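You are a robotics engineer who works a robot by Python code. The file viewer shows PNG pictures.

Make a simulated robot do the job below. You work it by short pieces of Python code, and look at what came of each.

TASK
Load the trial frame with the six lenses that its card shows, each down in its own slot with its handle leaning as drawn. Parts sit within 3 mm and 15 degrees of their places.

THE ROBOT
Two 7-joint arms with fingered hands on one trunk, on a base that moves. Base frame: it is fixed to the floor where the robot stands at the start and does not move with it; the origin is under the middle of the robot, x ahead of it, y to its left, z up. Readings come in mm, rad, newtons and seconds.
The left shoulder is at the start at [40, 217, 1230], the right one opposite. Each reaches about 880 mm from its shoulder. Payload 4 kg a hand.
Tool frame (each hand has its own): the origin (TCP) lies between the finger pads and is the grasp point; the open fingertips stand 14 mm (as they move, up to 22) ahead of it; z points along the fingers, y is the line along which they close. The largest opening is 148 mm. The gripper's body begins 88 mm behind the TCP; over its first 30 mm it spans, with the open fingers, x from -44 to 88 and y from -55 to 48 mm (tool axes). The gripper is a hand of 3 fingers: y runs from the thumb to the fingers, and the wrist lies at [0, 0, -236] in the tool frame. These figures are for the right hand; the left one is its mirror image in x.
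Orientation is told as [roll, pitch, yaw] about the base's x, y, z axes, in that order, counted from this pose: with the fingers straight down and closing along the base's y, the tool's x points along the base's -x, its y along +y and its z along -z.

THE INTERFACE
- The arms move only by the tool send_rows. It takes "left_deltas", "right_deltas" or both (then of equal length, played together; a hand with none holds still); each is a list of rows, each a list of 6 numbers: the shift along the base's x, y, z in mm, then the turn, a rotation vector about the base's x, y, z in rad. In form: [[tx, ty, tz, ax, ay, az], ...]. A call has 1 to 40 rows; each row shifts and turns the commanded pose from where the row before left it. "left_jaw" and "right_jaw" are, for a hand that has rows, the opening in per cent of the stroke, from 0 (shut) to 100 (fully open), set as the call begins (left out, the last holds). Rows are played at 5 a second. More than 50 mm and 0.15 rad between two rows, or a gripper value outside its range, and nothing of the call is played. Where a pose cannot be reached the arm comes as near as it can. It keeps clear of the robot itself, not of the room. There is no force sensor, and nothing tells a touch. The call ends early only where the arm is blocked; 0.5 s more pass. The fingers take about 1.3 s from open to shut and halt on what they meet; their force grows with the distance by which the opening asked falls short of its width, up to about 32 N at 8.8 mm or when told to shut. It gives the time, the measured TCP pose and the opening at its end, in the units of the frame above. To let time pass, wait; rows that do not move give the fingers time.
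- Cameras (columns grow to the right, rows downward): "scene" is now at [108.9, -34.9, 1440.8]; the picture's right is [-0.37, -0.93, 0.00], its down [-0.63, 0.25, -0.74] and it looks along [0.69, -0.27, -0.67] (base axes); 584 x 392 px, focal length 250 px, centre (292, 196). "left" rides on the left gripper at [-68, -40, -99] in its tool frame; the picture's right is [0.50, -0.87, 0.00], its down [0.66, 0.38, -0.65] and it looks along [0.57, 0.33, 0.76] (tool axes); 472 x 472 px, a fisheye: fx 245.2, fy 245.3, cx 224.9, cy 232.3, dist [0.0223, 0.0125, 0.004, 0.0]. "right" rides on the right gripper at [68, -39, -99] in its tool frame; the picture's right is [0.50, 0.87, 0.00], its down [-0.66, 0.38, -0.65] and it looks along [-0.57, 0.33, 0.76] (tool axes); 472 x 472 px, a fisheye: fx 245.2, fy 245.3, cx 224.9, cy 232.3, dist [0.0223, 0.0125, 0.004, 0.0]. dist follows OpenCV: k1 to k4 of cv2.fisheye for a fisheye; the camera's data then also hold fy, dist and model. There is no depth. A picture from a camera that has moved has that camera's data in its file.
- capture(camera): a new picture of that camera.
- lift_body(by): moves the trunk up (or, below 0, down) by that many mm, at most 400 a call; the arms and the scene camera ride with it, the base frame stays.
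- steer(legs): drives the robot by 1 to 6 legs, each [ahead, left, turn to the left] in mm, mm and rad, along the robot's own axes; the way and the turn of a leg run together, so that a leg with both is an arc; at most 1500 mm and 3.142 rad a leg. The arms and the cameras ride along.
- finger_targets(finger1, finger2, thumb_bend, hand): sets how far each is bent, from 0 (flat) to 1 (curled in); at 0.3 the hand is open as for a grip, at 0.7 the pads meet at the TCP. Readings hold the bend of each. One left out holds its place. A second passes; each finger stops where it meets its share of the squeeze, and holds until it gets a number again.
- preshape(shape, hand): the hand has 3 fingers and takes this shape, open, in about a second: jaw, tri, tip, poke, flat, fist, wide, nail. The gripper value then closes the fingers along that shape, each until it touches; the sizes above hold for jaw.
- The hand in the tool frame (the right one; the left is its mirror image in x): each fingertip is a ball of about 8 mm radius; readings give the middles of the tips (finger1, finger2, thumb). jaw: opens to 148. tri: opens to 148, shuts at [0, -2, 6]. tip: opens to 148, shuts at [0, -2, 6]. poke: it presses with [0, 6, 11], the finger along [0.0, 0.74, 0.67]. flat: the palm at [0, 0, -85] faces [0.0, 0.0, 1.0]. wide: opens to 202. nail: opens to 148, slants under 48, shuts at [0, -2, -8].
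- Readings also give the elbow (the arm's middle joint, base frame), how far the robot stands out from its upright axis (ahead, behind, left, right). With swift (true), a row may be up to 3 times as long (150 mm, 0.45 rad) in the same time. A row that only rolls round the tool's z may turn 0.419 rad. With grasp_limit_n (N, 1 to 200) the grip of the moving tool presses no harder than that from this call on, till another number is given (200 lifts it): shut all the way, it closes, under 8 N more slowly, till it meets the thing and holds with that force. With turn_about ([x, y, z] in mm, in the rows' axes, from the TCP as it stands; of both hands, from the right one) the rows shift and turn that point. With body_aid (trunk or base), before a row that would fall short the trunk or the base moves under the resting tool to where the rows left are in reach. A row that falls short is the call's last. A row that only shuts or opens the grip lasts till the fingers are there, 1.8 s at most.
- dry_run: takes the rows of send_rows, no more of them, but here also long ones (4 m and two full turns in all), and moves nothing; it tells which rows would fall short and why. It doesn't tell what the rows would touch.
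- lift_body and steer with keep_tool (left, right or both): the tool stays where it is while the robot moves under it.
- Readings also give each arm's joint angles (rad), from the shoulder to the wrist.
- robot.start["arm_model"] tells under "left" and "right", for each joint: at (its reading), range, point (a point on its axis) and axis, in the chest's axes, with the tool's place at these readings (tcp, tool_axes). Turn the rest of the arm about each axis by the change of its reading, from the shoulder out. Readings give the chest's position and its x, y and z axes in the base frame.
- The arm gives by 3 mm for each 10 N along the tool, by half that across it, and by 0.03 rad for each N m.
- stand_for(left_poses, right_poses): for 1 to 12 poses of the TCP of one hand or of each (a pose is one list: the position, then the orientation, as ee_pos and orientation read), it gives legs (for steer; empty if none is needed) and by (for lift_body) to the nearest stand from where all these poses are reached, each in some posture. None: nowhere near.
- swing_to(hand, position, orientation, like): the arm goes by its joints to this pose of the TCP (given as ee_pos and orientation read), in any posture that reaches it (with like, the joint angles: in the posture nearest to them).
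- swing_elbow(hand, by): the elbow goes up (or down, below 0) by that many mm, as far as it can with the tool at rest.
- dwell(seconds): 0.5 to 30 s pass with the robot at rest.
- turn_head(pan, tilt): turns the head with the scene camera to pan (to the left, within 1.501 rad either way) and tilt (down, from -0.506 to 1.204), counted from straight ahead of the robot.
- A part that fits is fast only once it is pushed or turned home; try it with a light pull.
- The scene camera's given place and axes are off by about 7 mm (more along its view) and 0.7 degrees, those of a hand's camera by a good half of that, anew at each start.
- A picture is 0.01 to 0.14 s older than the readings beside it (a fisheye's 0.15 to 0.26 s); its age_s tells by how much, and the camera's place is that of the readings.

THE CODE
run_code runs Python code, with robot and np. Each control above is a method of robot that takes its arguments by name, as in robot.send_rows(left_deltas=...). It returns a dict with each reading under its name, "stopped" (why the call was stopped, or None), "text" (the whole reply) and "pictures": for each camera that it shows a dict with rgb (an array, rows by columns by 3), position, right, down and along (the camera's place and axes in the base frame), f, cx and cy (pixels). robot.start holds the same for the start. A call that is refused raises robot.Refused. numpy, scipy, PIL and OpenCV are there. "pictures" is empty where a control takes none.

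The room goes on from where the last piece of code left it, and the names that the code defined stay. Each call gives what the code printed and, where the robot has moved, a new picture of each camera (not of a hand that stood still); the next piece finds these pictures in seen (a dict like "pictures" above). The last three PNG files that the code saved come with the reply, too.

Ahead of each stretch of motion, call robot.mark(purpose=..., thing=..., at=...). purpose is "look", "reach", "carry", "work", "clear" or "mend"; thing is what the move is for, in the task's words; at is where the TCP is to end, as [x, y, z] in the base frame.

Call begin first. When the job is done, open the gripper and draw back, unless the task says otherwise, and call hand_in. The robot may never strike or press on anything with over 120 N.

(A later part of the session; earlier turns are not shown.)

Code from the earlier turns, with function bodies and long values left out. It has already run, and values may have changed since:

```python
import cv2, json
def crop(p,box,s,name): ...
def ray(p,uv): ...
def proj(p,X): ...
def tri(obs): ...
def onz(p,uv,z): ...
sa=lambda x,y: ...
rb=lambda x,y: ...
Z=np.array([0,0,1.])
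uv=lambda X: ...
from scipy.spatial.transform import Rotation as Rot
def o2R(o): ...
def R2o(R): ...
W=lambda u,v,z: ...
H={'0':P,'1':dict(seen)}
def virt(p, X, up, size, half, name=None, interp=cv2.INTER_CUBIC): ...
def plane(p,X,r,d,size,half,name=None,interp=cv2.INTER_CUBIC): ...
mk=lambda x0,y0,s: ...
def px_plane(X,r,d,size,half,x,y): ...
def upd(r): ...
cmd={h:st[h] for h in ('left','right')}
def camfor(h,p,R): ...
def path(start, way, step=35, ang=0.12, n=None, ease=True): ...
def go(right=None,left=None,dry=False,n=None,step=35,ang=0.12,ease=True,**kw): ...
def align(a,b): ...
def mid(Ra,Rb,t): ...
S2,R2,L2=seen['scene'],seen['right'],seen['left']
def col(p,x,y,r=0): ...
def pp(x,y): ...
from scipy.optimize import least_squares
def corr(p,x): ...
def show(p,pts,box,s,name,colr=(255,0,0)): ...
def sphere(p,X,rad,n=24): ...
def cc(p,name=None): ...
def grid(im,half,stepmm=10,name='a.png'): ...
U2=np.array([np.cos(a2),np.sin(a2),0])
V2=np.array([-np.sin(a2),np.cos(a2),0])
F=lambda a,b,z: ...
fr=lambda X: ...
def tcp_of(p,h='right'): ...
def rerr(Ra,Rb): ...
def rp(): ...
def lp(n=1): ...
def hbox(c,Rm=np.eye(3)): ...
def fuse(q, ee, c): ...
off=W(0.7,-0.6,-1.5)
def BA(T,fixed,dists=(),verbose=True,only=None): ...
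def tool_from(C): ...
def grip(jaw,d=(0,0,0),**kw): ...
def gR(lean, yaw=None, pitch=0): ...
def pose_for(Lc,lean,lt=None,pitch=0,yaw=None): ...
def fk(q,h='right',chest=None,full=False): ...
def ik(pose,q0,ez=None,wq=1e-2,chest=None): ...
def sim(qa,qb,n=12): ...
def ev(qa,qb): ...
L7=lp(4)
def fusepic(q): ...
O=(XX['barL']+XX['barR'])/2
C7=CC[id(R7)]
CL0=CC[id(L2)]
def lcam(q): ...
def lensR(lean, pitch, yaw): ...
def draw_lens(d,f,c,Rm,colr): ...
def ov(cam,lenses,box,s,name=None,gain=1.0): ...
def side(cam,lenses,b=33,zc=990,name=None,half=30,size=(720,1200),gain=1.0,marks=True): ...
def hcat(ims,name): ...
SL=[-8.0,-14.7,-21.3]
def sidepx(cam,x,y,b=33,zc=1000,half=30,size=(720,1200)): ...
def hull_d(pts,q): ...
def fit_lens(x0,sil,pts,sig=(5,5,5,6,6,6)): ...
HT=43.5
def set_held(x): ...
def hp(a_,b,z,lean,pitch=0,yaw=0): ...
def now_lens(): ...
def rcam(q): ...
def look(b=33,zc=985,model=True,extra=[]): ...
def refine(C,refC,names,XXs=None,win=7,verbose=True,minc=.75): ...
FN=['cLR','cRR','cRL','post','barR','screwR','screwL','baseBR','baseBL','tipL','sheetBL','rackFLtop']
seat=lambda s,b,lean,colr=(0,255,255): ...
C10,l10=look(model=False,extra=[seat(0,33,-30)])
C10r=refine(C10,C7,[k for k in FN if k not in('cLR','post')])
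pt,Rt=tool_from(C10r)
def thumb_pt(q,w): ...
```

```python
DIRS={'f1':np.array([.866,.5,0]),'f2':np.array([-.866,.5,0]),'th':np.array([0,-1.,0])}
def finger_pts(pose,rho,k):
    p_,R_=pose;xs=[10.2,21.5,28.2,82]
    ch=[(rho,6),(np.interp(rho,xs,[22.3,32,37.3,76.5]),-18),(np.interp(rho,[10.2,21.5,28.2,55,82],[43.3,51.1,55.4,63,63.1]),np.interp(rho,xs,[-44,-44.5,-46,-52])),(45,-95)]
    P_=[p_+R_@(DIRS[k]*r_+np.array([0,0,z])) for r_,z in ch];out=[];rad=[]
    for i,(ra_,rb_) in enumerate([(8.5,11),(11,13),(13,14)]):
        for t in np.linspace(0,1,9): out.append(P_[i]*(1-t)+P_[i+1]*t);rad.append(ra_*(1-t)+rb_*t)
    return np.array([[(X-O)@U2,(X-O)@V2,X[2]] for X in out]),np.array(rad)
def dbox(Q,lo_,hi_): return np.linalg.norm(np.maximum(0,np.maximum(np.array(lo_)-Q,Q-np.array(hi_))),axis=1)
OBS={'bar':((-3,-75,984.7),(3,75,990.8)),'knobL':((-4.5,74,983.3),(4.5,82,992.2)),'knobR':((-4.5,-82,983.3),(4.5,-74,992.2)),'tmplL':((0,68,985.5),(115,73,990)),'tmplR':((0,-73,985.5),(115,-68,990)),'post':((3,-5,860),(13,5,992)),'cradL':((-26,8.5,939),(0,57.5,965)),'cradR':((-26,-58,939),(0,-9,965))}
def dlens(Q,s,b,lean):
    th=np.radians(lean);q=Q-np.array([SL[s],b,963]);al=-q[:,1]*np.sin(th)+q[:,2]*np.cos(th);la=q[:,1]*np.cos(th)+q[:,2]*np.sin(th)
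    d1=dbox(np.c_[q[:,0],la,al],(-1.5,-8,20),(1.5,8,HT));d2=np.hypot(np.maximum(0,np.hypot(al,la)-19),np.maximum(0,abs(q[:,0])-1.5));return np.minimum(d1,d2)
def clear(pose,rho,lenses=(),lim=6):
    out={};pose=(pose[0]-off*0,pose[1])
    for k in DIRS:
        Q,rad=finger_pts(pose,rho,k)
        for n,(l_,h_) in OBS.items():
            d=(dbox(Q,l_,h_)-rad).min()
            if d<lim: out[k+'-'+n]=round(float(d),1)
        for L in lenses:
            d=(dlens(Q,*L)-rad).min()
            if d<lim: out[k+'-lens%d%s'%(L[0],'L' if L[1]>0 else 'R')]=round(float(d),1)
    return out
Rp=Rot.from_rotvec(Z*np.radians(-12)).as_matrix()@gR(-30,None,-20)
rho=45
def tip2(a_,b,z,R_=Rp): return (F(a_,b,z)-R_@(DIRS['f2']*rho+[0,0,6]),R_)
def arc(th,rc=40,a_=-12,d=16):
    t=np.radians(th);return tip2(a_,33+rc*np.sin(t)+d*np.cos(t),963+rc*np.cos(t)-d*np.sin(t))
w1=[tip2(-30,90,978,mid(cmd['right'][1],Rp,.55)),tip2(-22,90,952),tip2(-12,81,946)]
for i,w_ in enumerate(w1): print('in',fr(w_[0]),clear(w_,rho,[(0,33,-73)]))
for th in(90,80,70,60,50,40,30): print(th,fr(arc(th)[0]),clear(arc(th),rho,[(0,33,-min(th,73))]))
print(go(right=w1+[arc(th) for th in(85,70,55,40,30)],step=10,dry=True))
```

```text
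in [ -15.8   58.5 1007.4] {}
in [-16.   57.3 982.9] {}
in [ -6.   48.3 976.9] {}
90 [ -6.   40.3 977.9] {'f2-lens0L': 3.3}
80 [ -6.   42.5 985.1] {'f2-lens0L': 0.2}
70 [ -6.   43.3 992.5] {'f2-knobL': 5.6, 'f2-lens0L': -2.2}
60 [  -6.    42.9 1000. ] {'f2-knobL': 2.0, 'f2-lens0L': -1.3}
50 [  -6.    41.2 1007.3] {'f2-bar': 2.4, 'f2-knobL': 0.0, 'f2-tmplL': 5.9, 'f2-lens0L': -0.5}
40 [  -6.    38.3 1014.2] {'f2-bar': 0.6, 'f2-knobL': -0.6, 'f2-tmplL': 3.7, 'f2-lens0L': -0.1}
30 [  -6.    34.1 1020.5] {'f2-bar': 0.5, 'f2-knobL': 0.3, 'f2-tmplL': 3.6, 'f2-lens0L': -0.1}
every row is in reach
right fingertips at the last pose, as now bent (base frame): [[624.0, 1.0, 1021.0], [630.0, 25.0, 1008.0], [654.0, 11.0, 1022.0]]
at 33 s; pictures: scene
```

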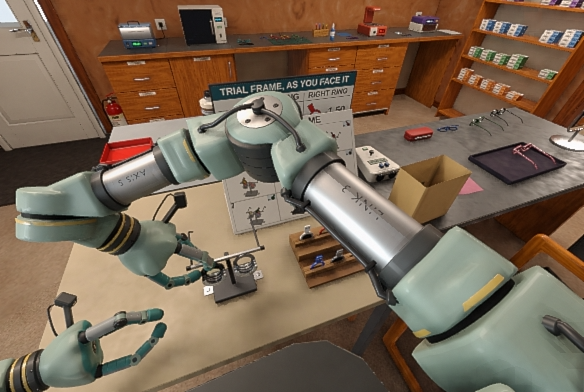

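```python
Lref=L2['rgb']
def lcam(q,verbose=False):
    # re-register the left camera on static parts of the reference picture
    c=dict(CL0);c['rgb']=q['rgb'];g0=cv2.cvtColor(Lref,cv2.COLOR_RGB2GRAY).astype(np.float32);g1=cv2.cvtColor(q['rgb'],cv2.COLOR_RGB2GRAY).astype(np.float32)
    obs=[]
    for px,b in [((106,134),62),((97,98),48),((144,90),-49),((174,137),-49),((135,163),49),((146,123),3),((93,27),-36),((168,31),-300),((207,143),-172),((166,73),-170),((226,74),82),((203,126),45),((245,143),-478)]:
        x,y=px;t=g0[y-6:y+7,x-6:x+7];m=cv2.matchTemplate(g1[y-11:y+12,x-11:x+12],t,cv2.TM_CCOEFF_NORMED);_,mx,_,(ix,iy)=cv2.minMaxLoc(m)
        if mx<.88 or ix in(0,10) or iy in(0,10): continue
        dx=ix+.5*(m[iy,ix-1]-m[iy,ix+1])/(m[iy,ix-1]-2*mx+m[iy,ix+1])-5;dy=iy+.5*(m[iy-1,ix]-m[iy+1,ix])/(m[iy-1,ix]-2*mx+m[iy+1,ix])-5
        o,d=ray(CL0,px);X=o+d*(b-(o-O)@V2)/(d@V2);obs.append((X,np.array([x+dx,y+dy])))
    sig=np.array([1,1,1,.003,.003,.003])
    s=least_squares(lambda x:np.concatenate([x/sig]+[(proj(corr(c,x),X)[0]-u_)/.15 for X,u_ in obs]),np.zeros(6),x_scale=sig,loss='soft_l1');c=corr(c,s.x)
    if verbose: print('left reg',len(obs),(proj(c,F(-15,33,963))-proj(CL0,F(-15,33,963))).round(2))
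    return c
lcam(l10,True);lcam(L7,True)
off=np.zeros(3)
robot.mark(purpose='mend',thing='black lens handle',at=list(arc(30)[0]))
r=go(right=w1+[arc(88,a_=-12.3)],step=12,ang=.09,right_jaw=50)
print(r['right_fingertips'])
C11,l11=look(model=False,zc=975,extra=[seat(0,33,-73)]);crop(seen['scene'],(150,225,280,310),9,'c.png')
```

```text
left reg 13 [[-0.15 -0.24]]
left reg 13 [[-0.65 -0.48]]
right n 10 at [624.7 -93.6 979.9] err [-0.4 -0.5  0.6] rot err deg [-0.11  0.15 -0.26] gap 73.4
[[39.3, 22.1, 5.7], [-38.6, 22.4, 5.8], [-0.4, -44.8, 6.4]]
at 35 s; pictures: scene, right, a.png, b.png, c.png
```

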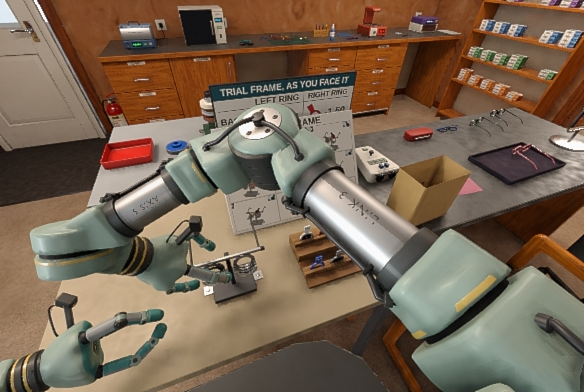

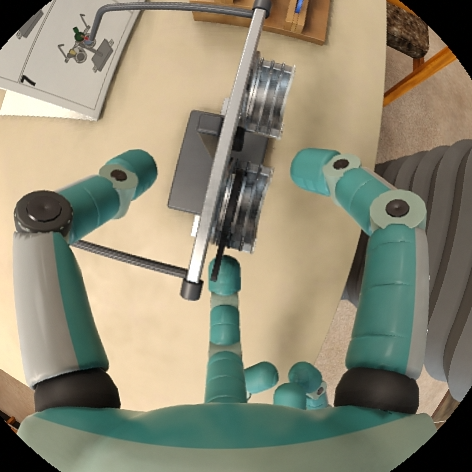

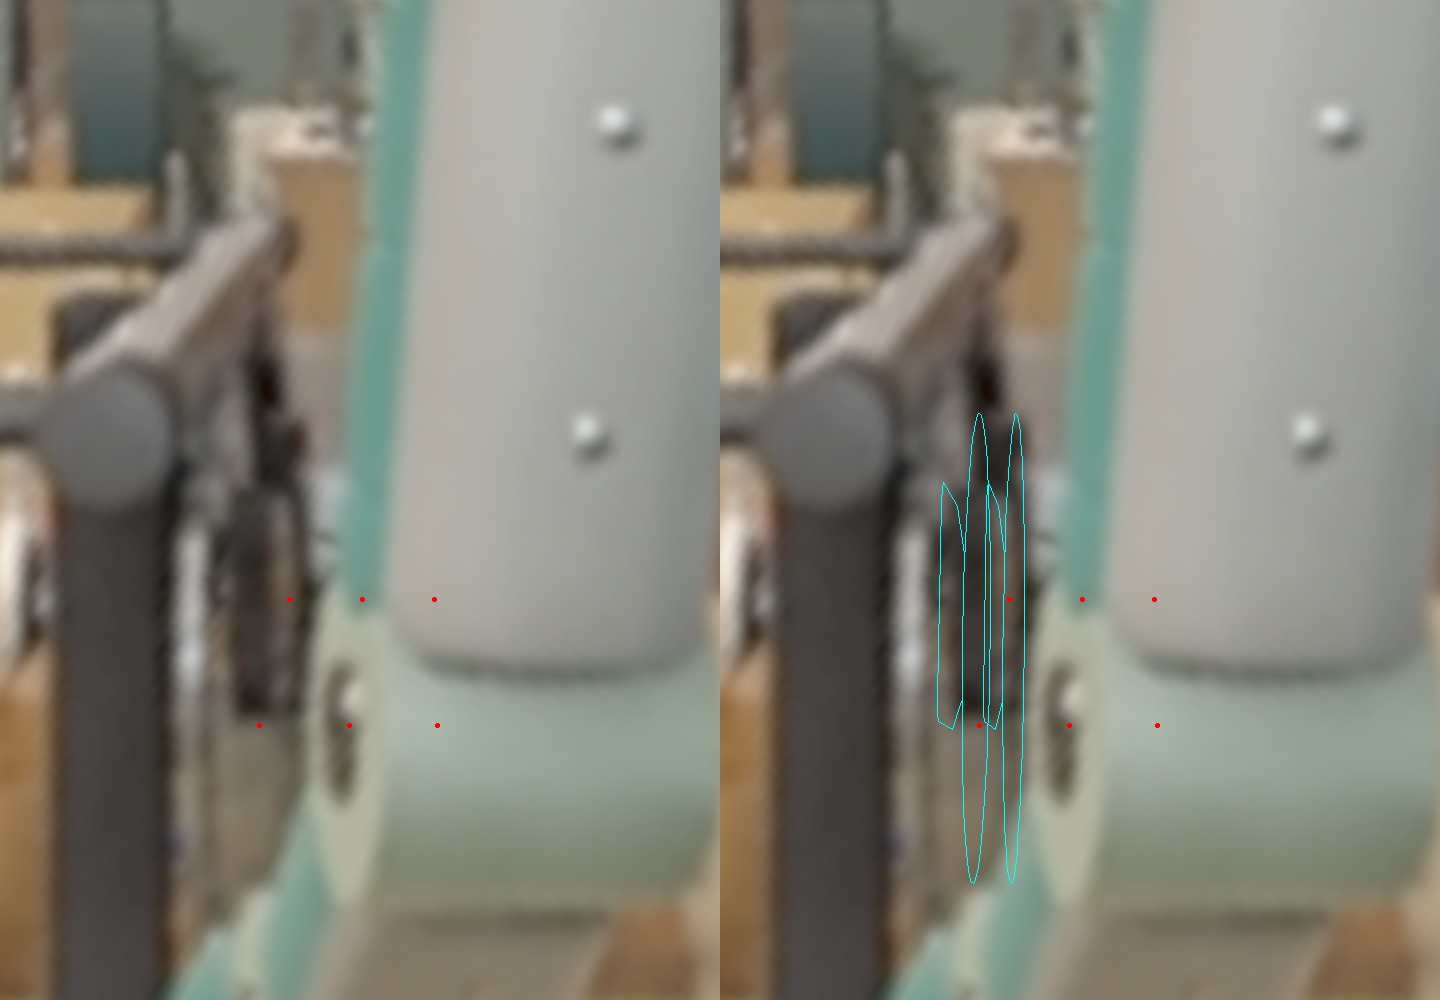

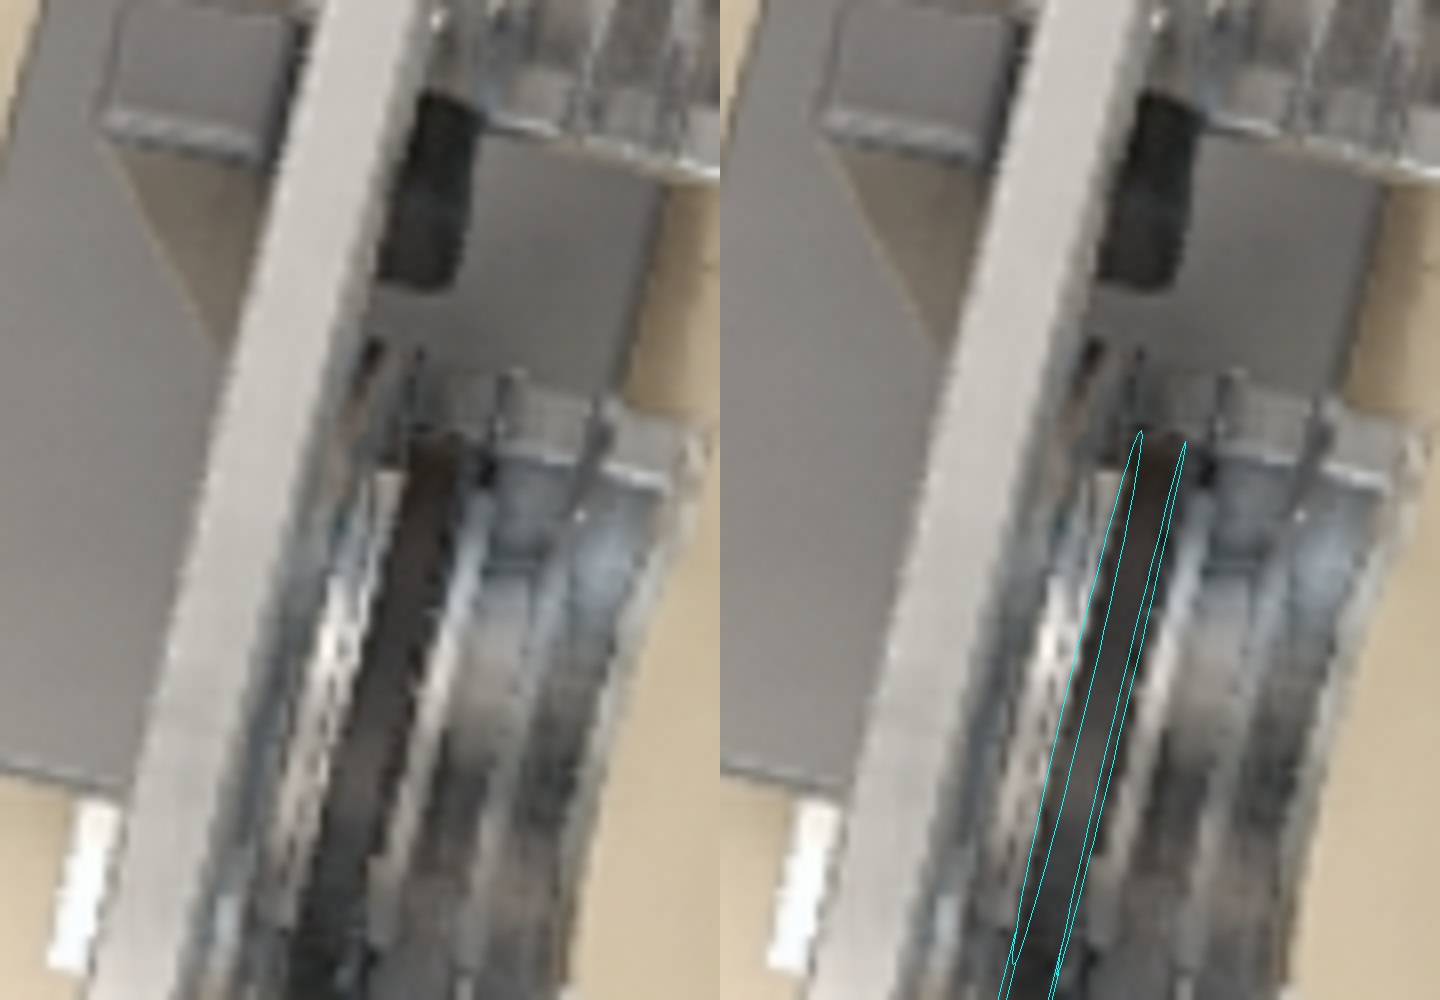

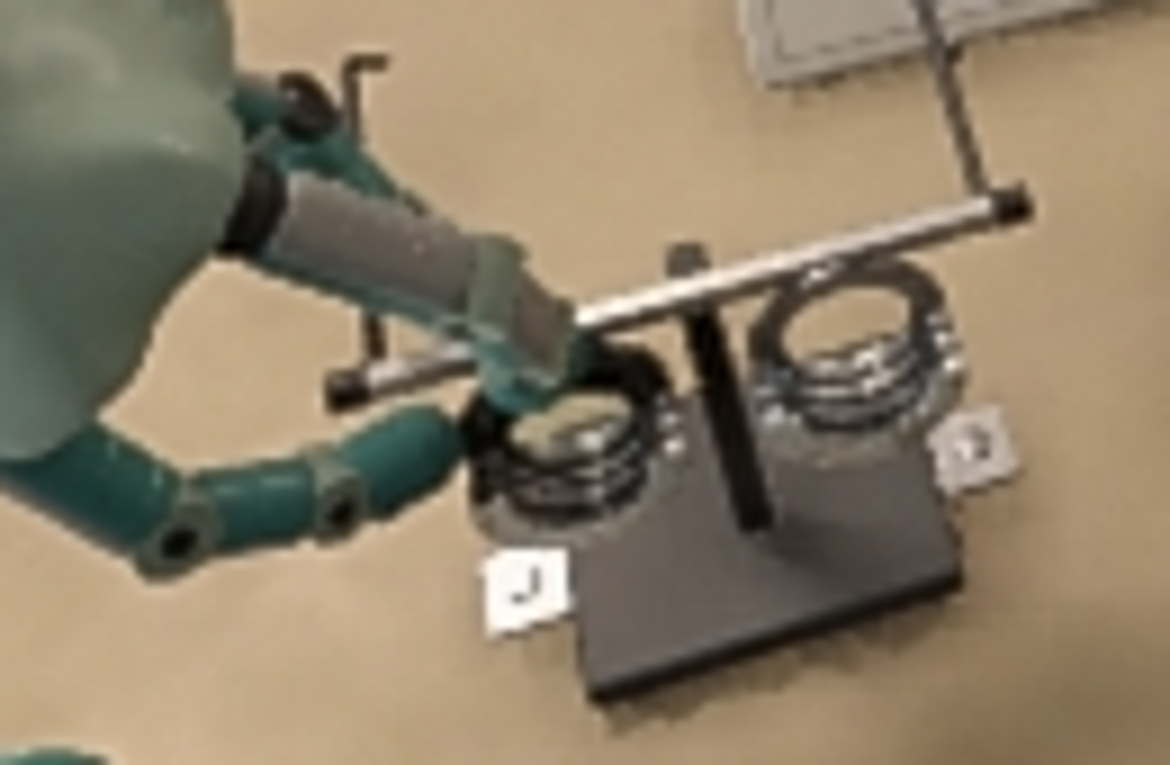

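```python
H['11']=dict(seen);C11k=C11
def look2(ls,b=33,zc=980,box=(170,130,290,310),s=6):
    q=rp();l=lcam(lp(4));C=rcam(q)
    hcat([side(l,[],b=b,zc=zc,gain=1.4,size=(720,1000)),side(l,ls,b=b,zc=zc,gain=1.4,size=(720,1000))],'a.png')
    hcat([ov(C,[],box,s,gain=1.5),ov(C,ls,box,s,gain=1.5)],'b.png')
    sc_=robot.capture(camera='scene')['pictures']['scene'];sc_['cam']='scene';Cs=cc(sc_)
    hcat([ov(Cs,[],(180,240,270,305),8,gain=1.4),ov(Cs,ls,(180,240,270,305),8,gain=1.4)],'c.png')
    return C,l,Cs
r=go(right=[arc(th,a_=-12) for th in(80,70,60,52)],step=4.5)
C12,l12,s12=look2([seat(0,33,-50)])
```

```text
right n 9 at [ 626.   -91.8 1005.3] err [ 0.5  0.5 -0.6] rot err deg [-0.11  0.15 -0.15] gap 73.5
at 38 s; pictures: scene, right, a.png, b.png, c.png
```

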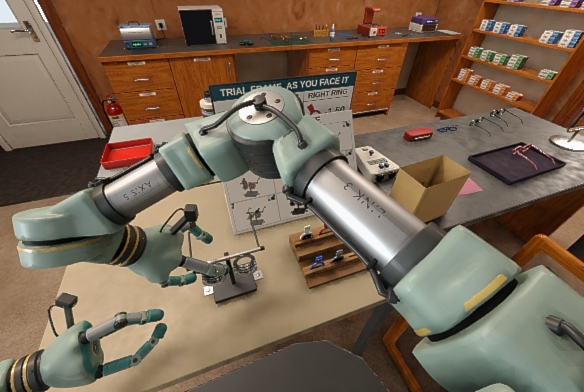

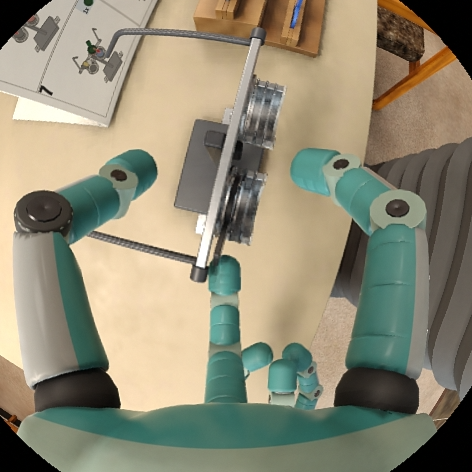

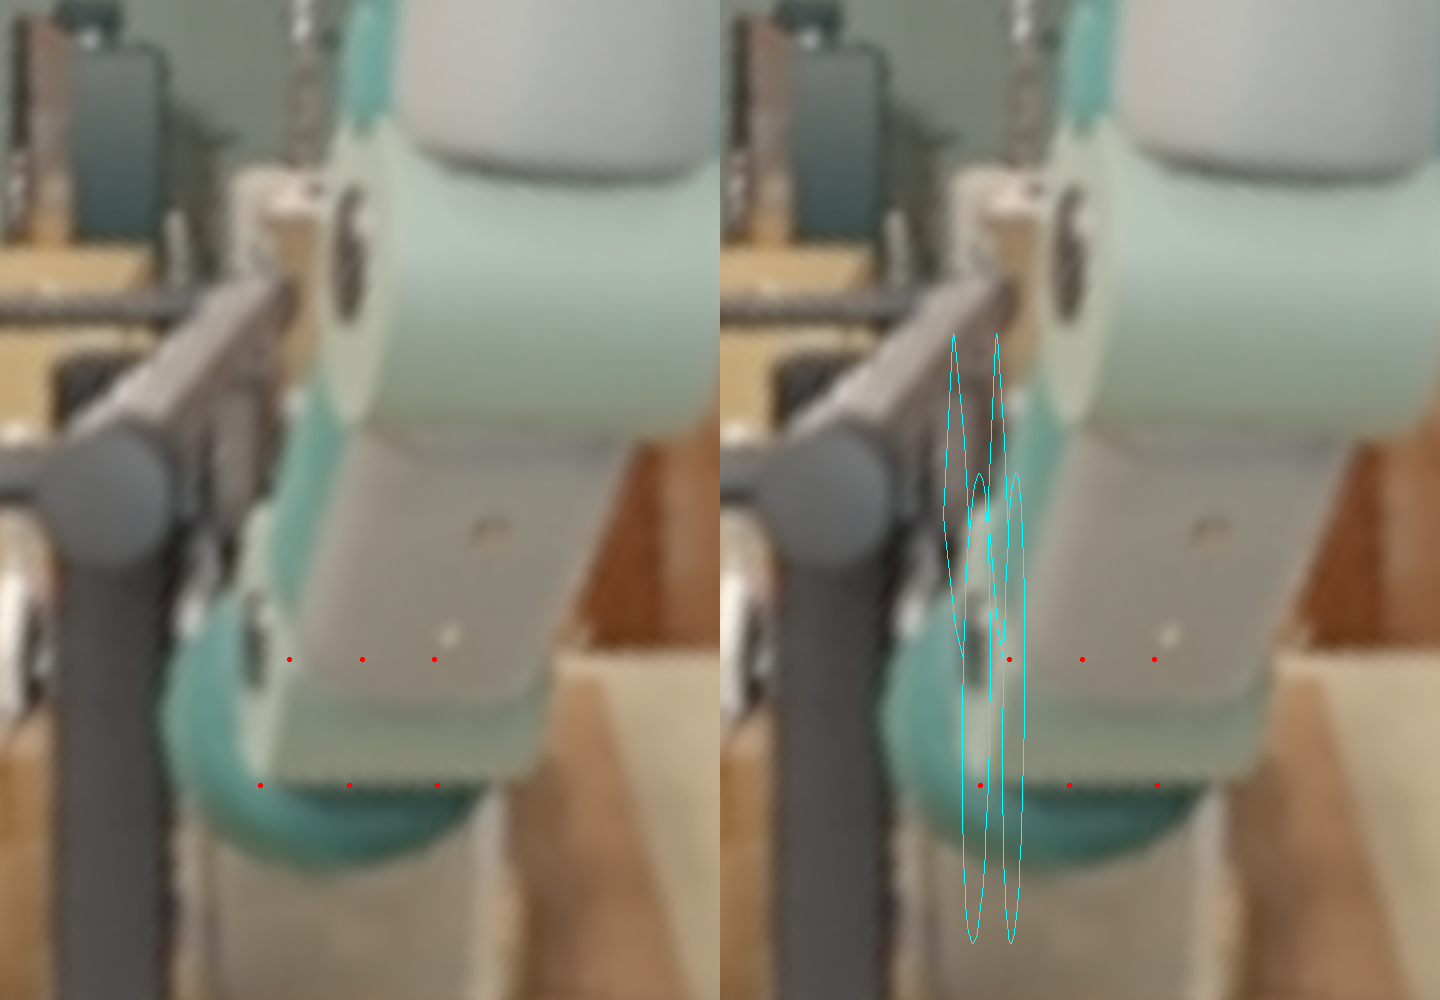

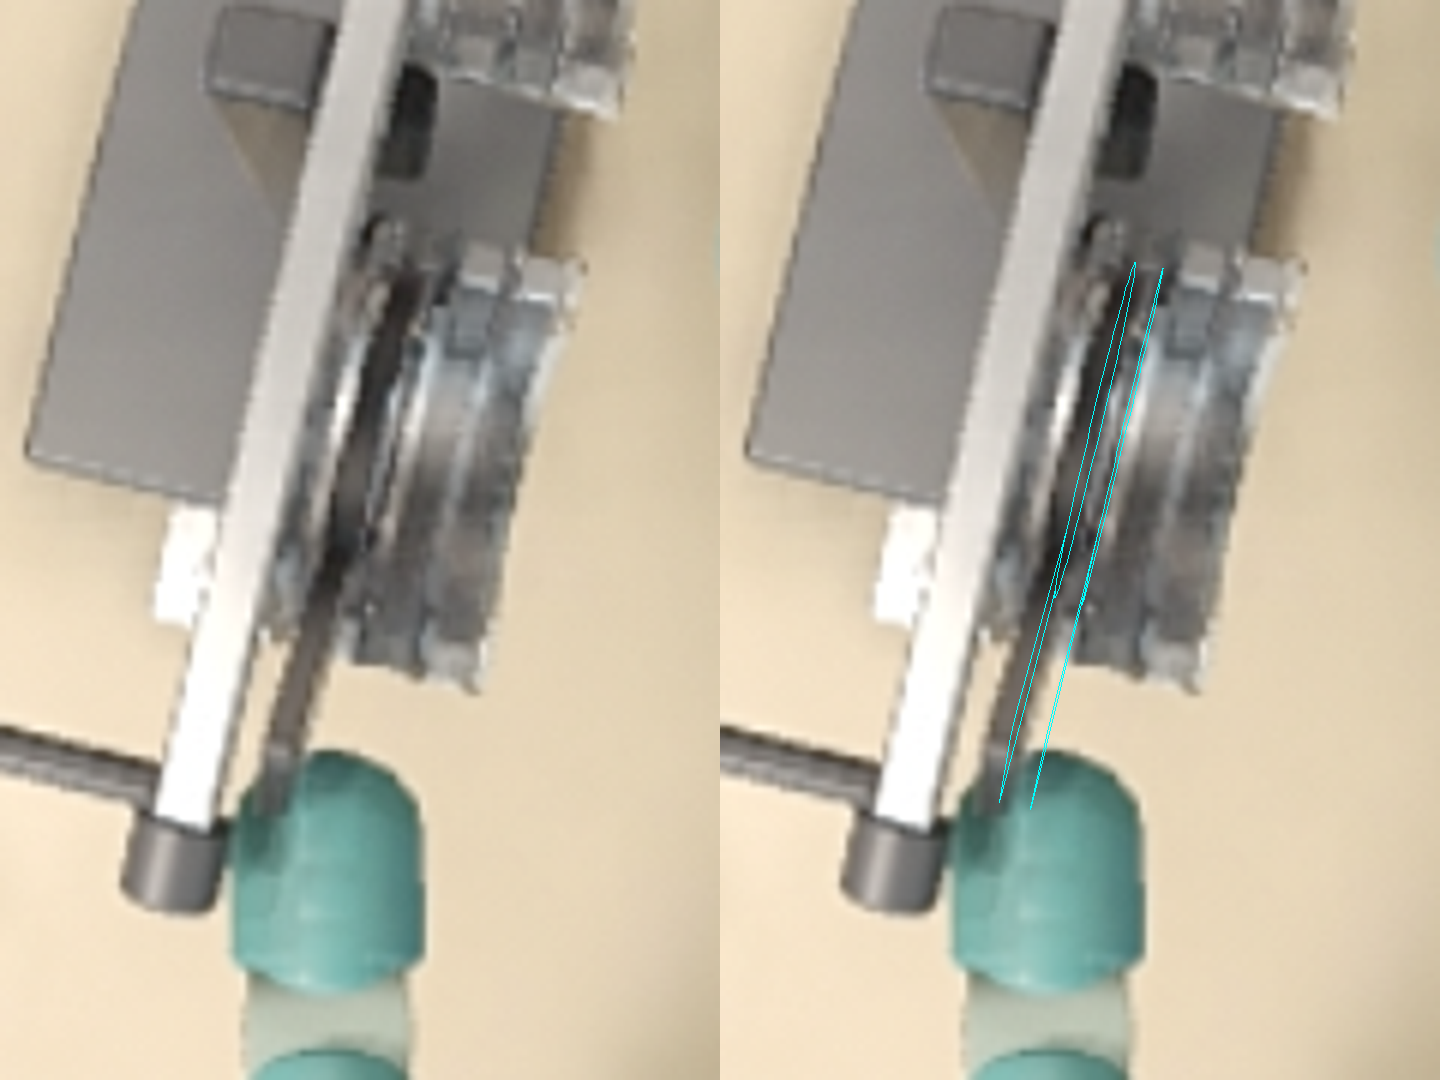

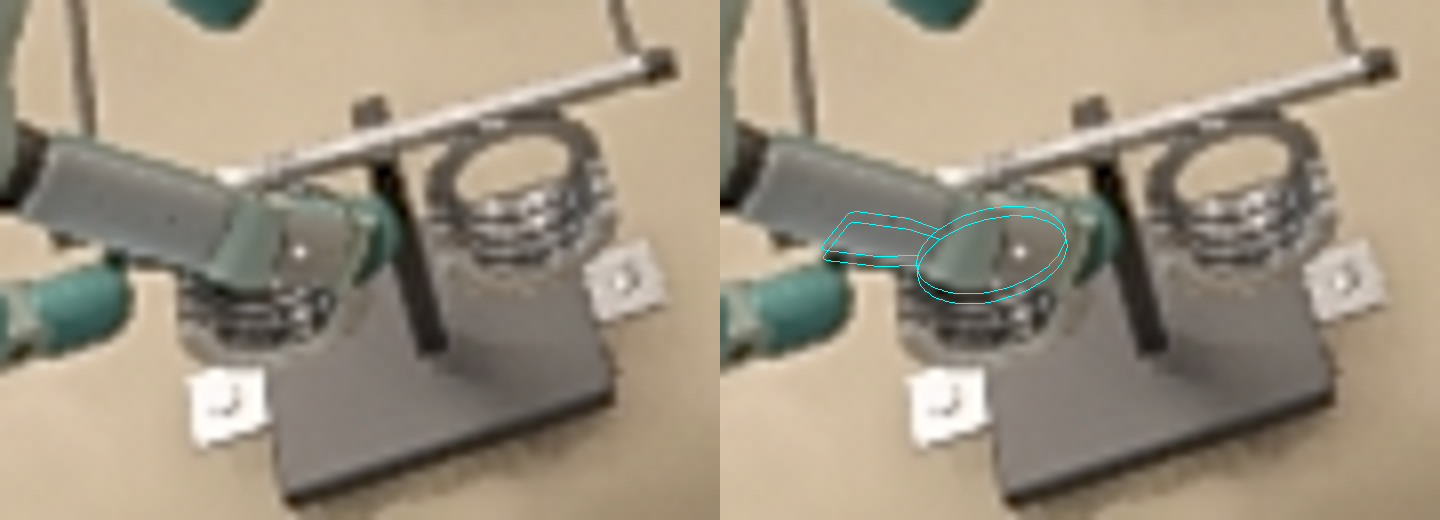

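```python
r=go(right=[arc(44,a_=-12.2),arc(36,a_=-12),arc(29,a_=-11.6)],step=4)
C13,l13,s13=look2([seat(0,33,-30)])
```

```text
right n 7 at [ 626.9 -100.3 1021.5] err [ 1.3 -0.1  0.4] rot err deg [-0.11  0.15 -0.15] gap 73.5
at 39 s; pictures: scene, right, a.png, b.png, c.png
```

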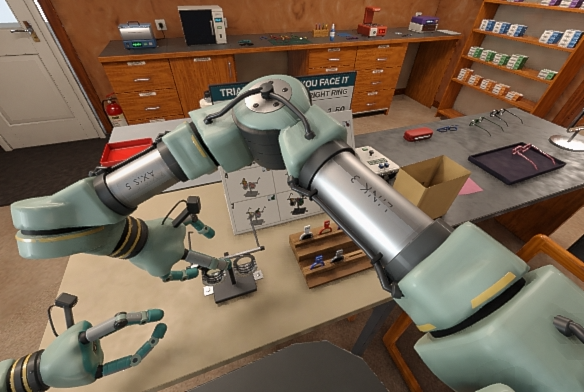

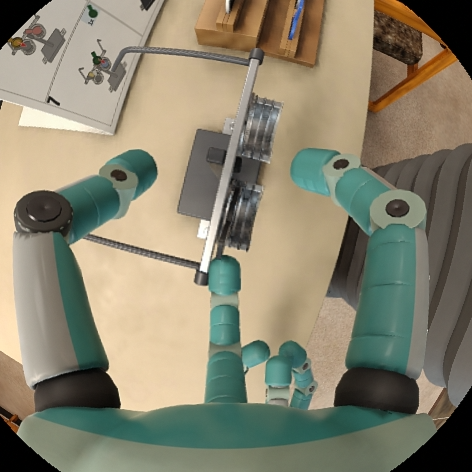

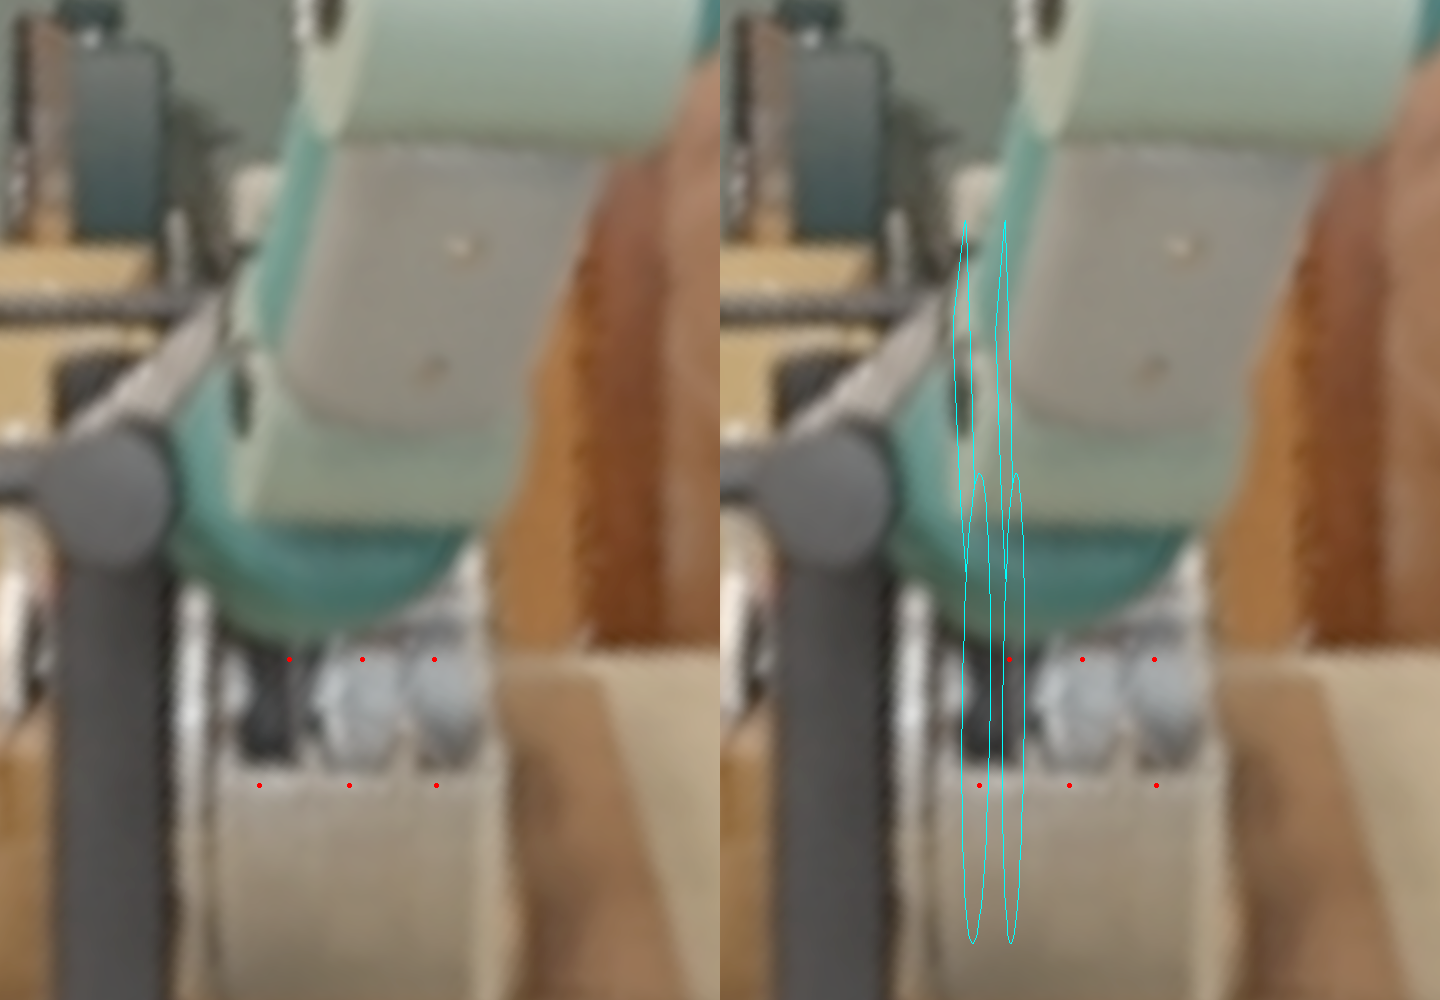

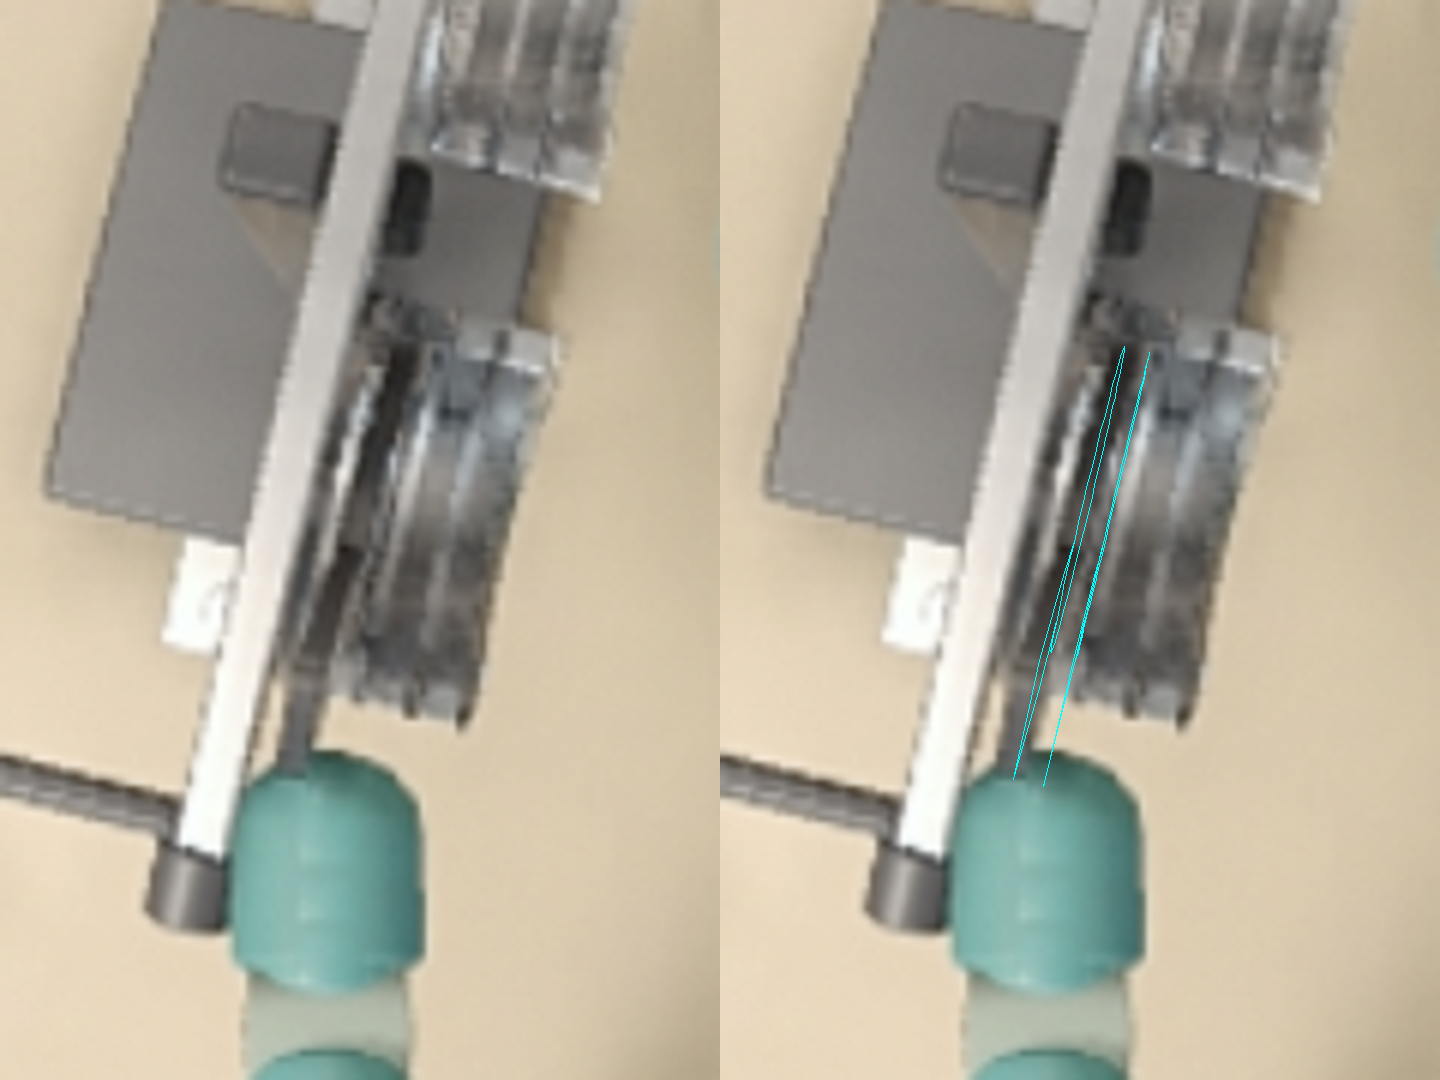

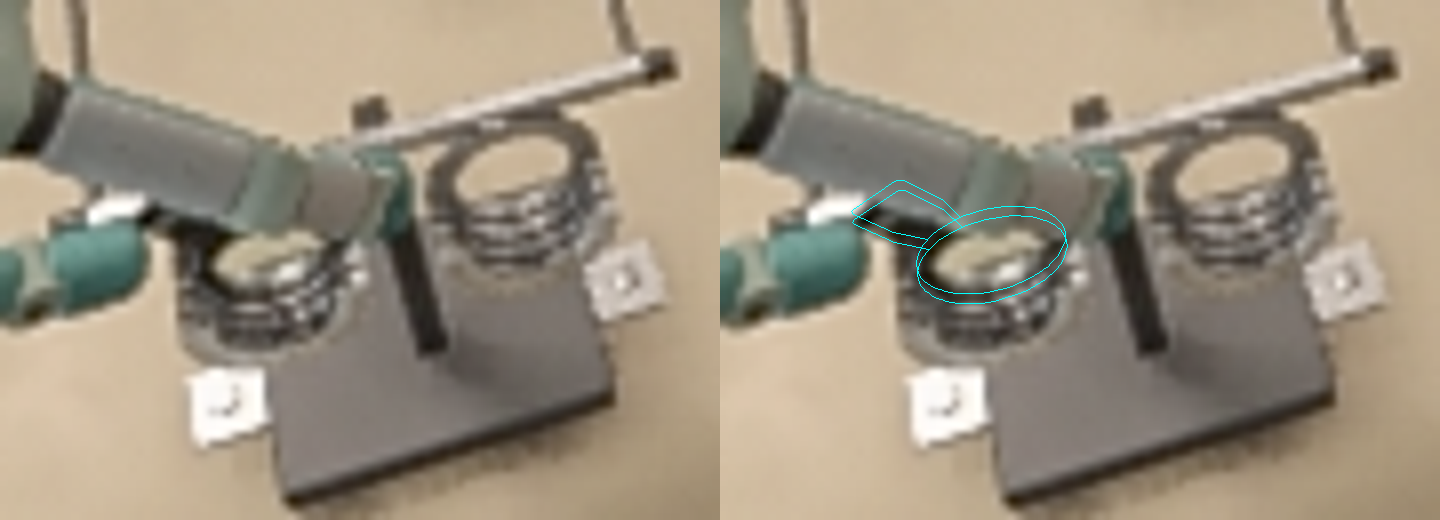

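```python
robot.mark(purpose='clear',thing='black lens',at=list(arc(35,a_=-13)[0]))
r=go(right=[arc(35,a_=-12.6)],n=5)
C14,l14,s14=look2([seat(0,33,-30)])
```

```text
right n 5 at [ 624.4  -96.6 1019. ] err [-0.3  1.   1.5] rot err deg [-0.16  0.18 -0.15] gap 73.5
at 41 s; pictures: scene, a.png, b.png, c.png
```

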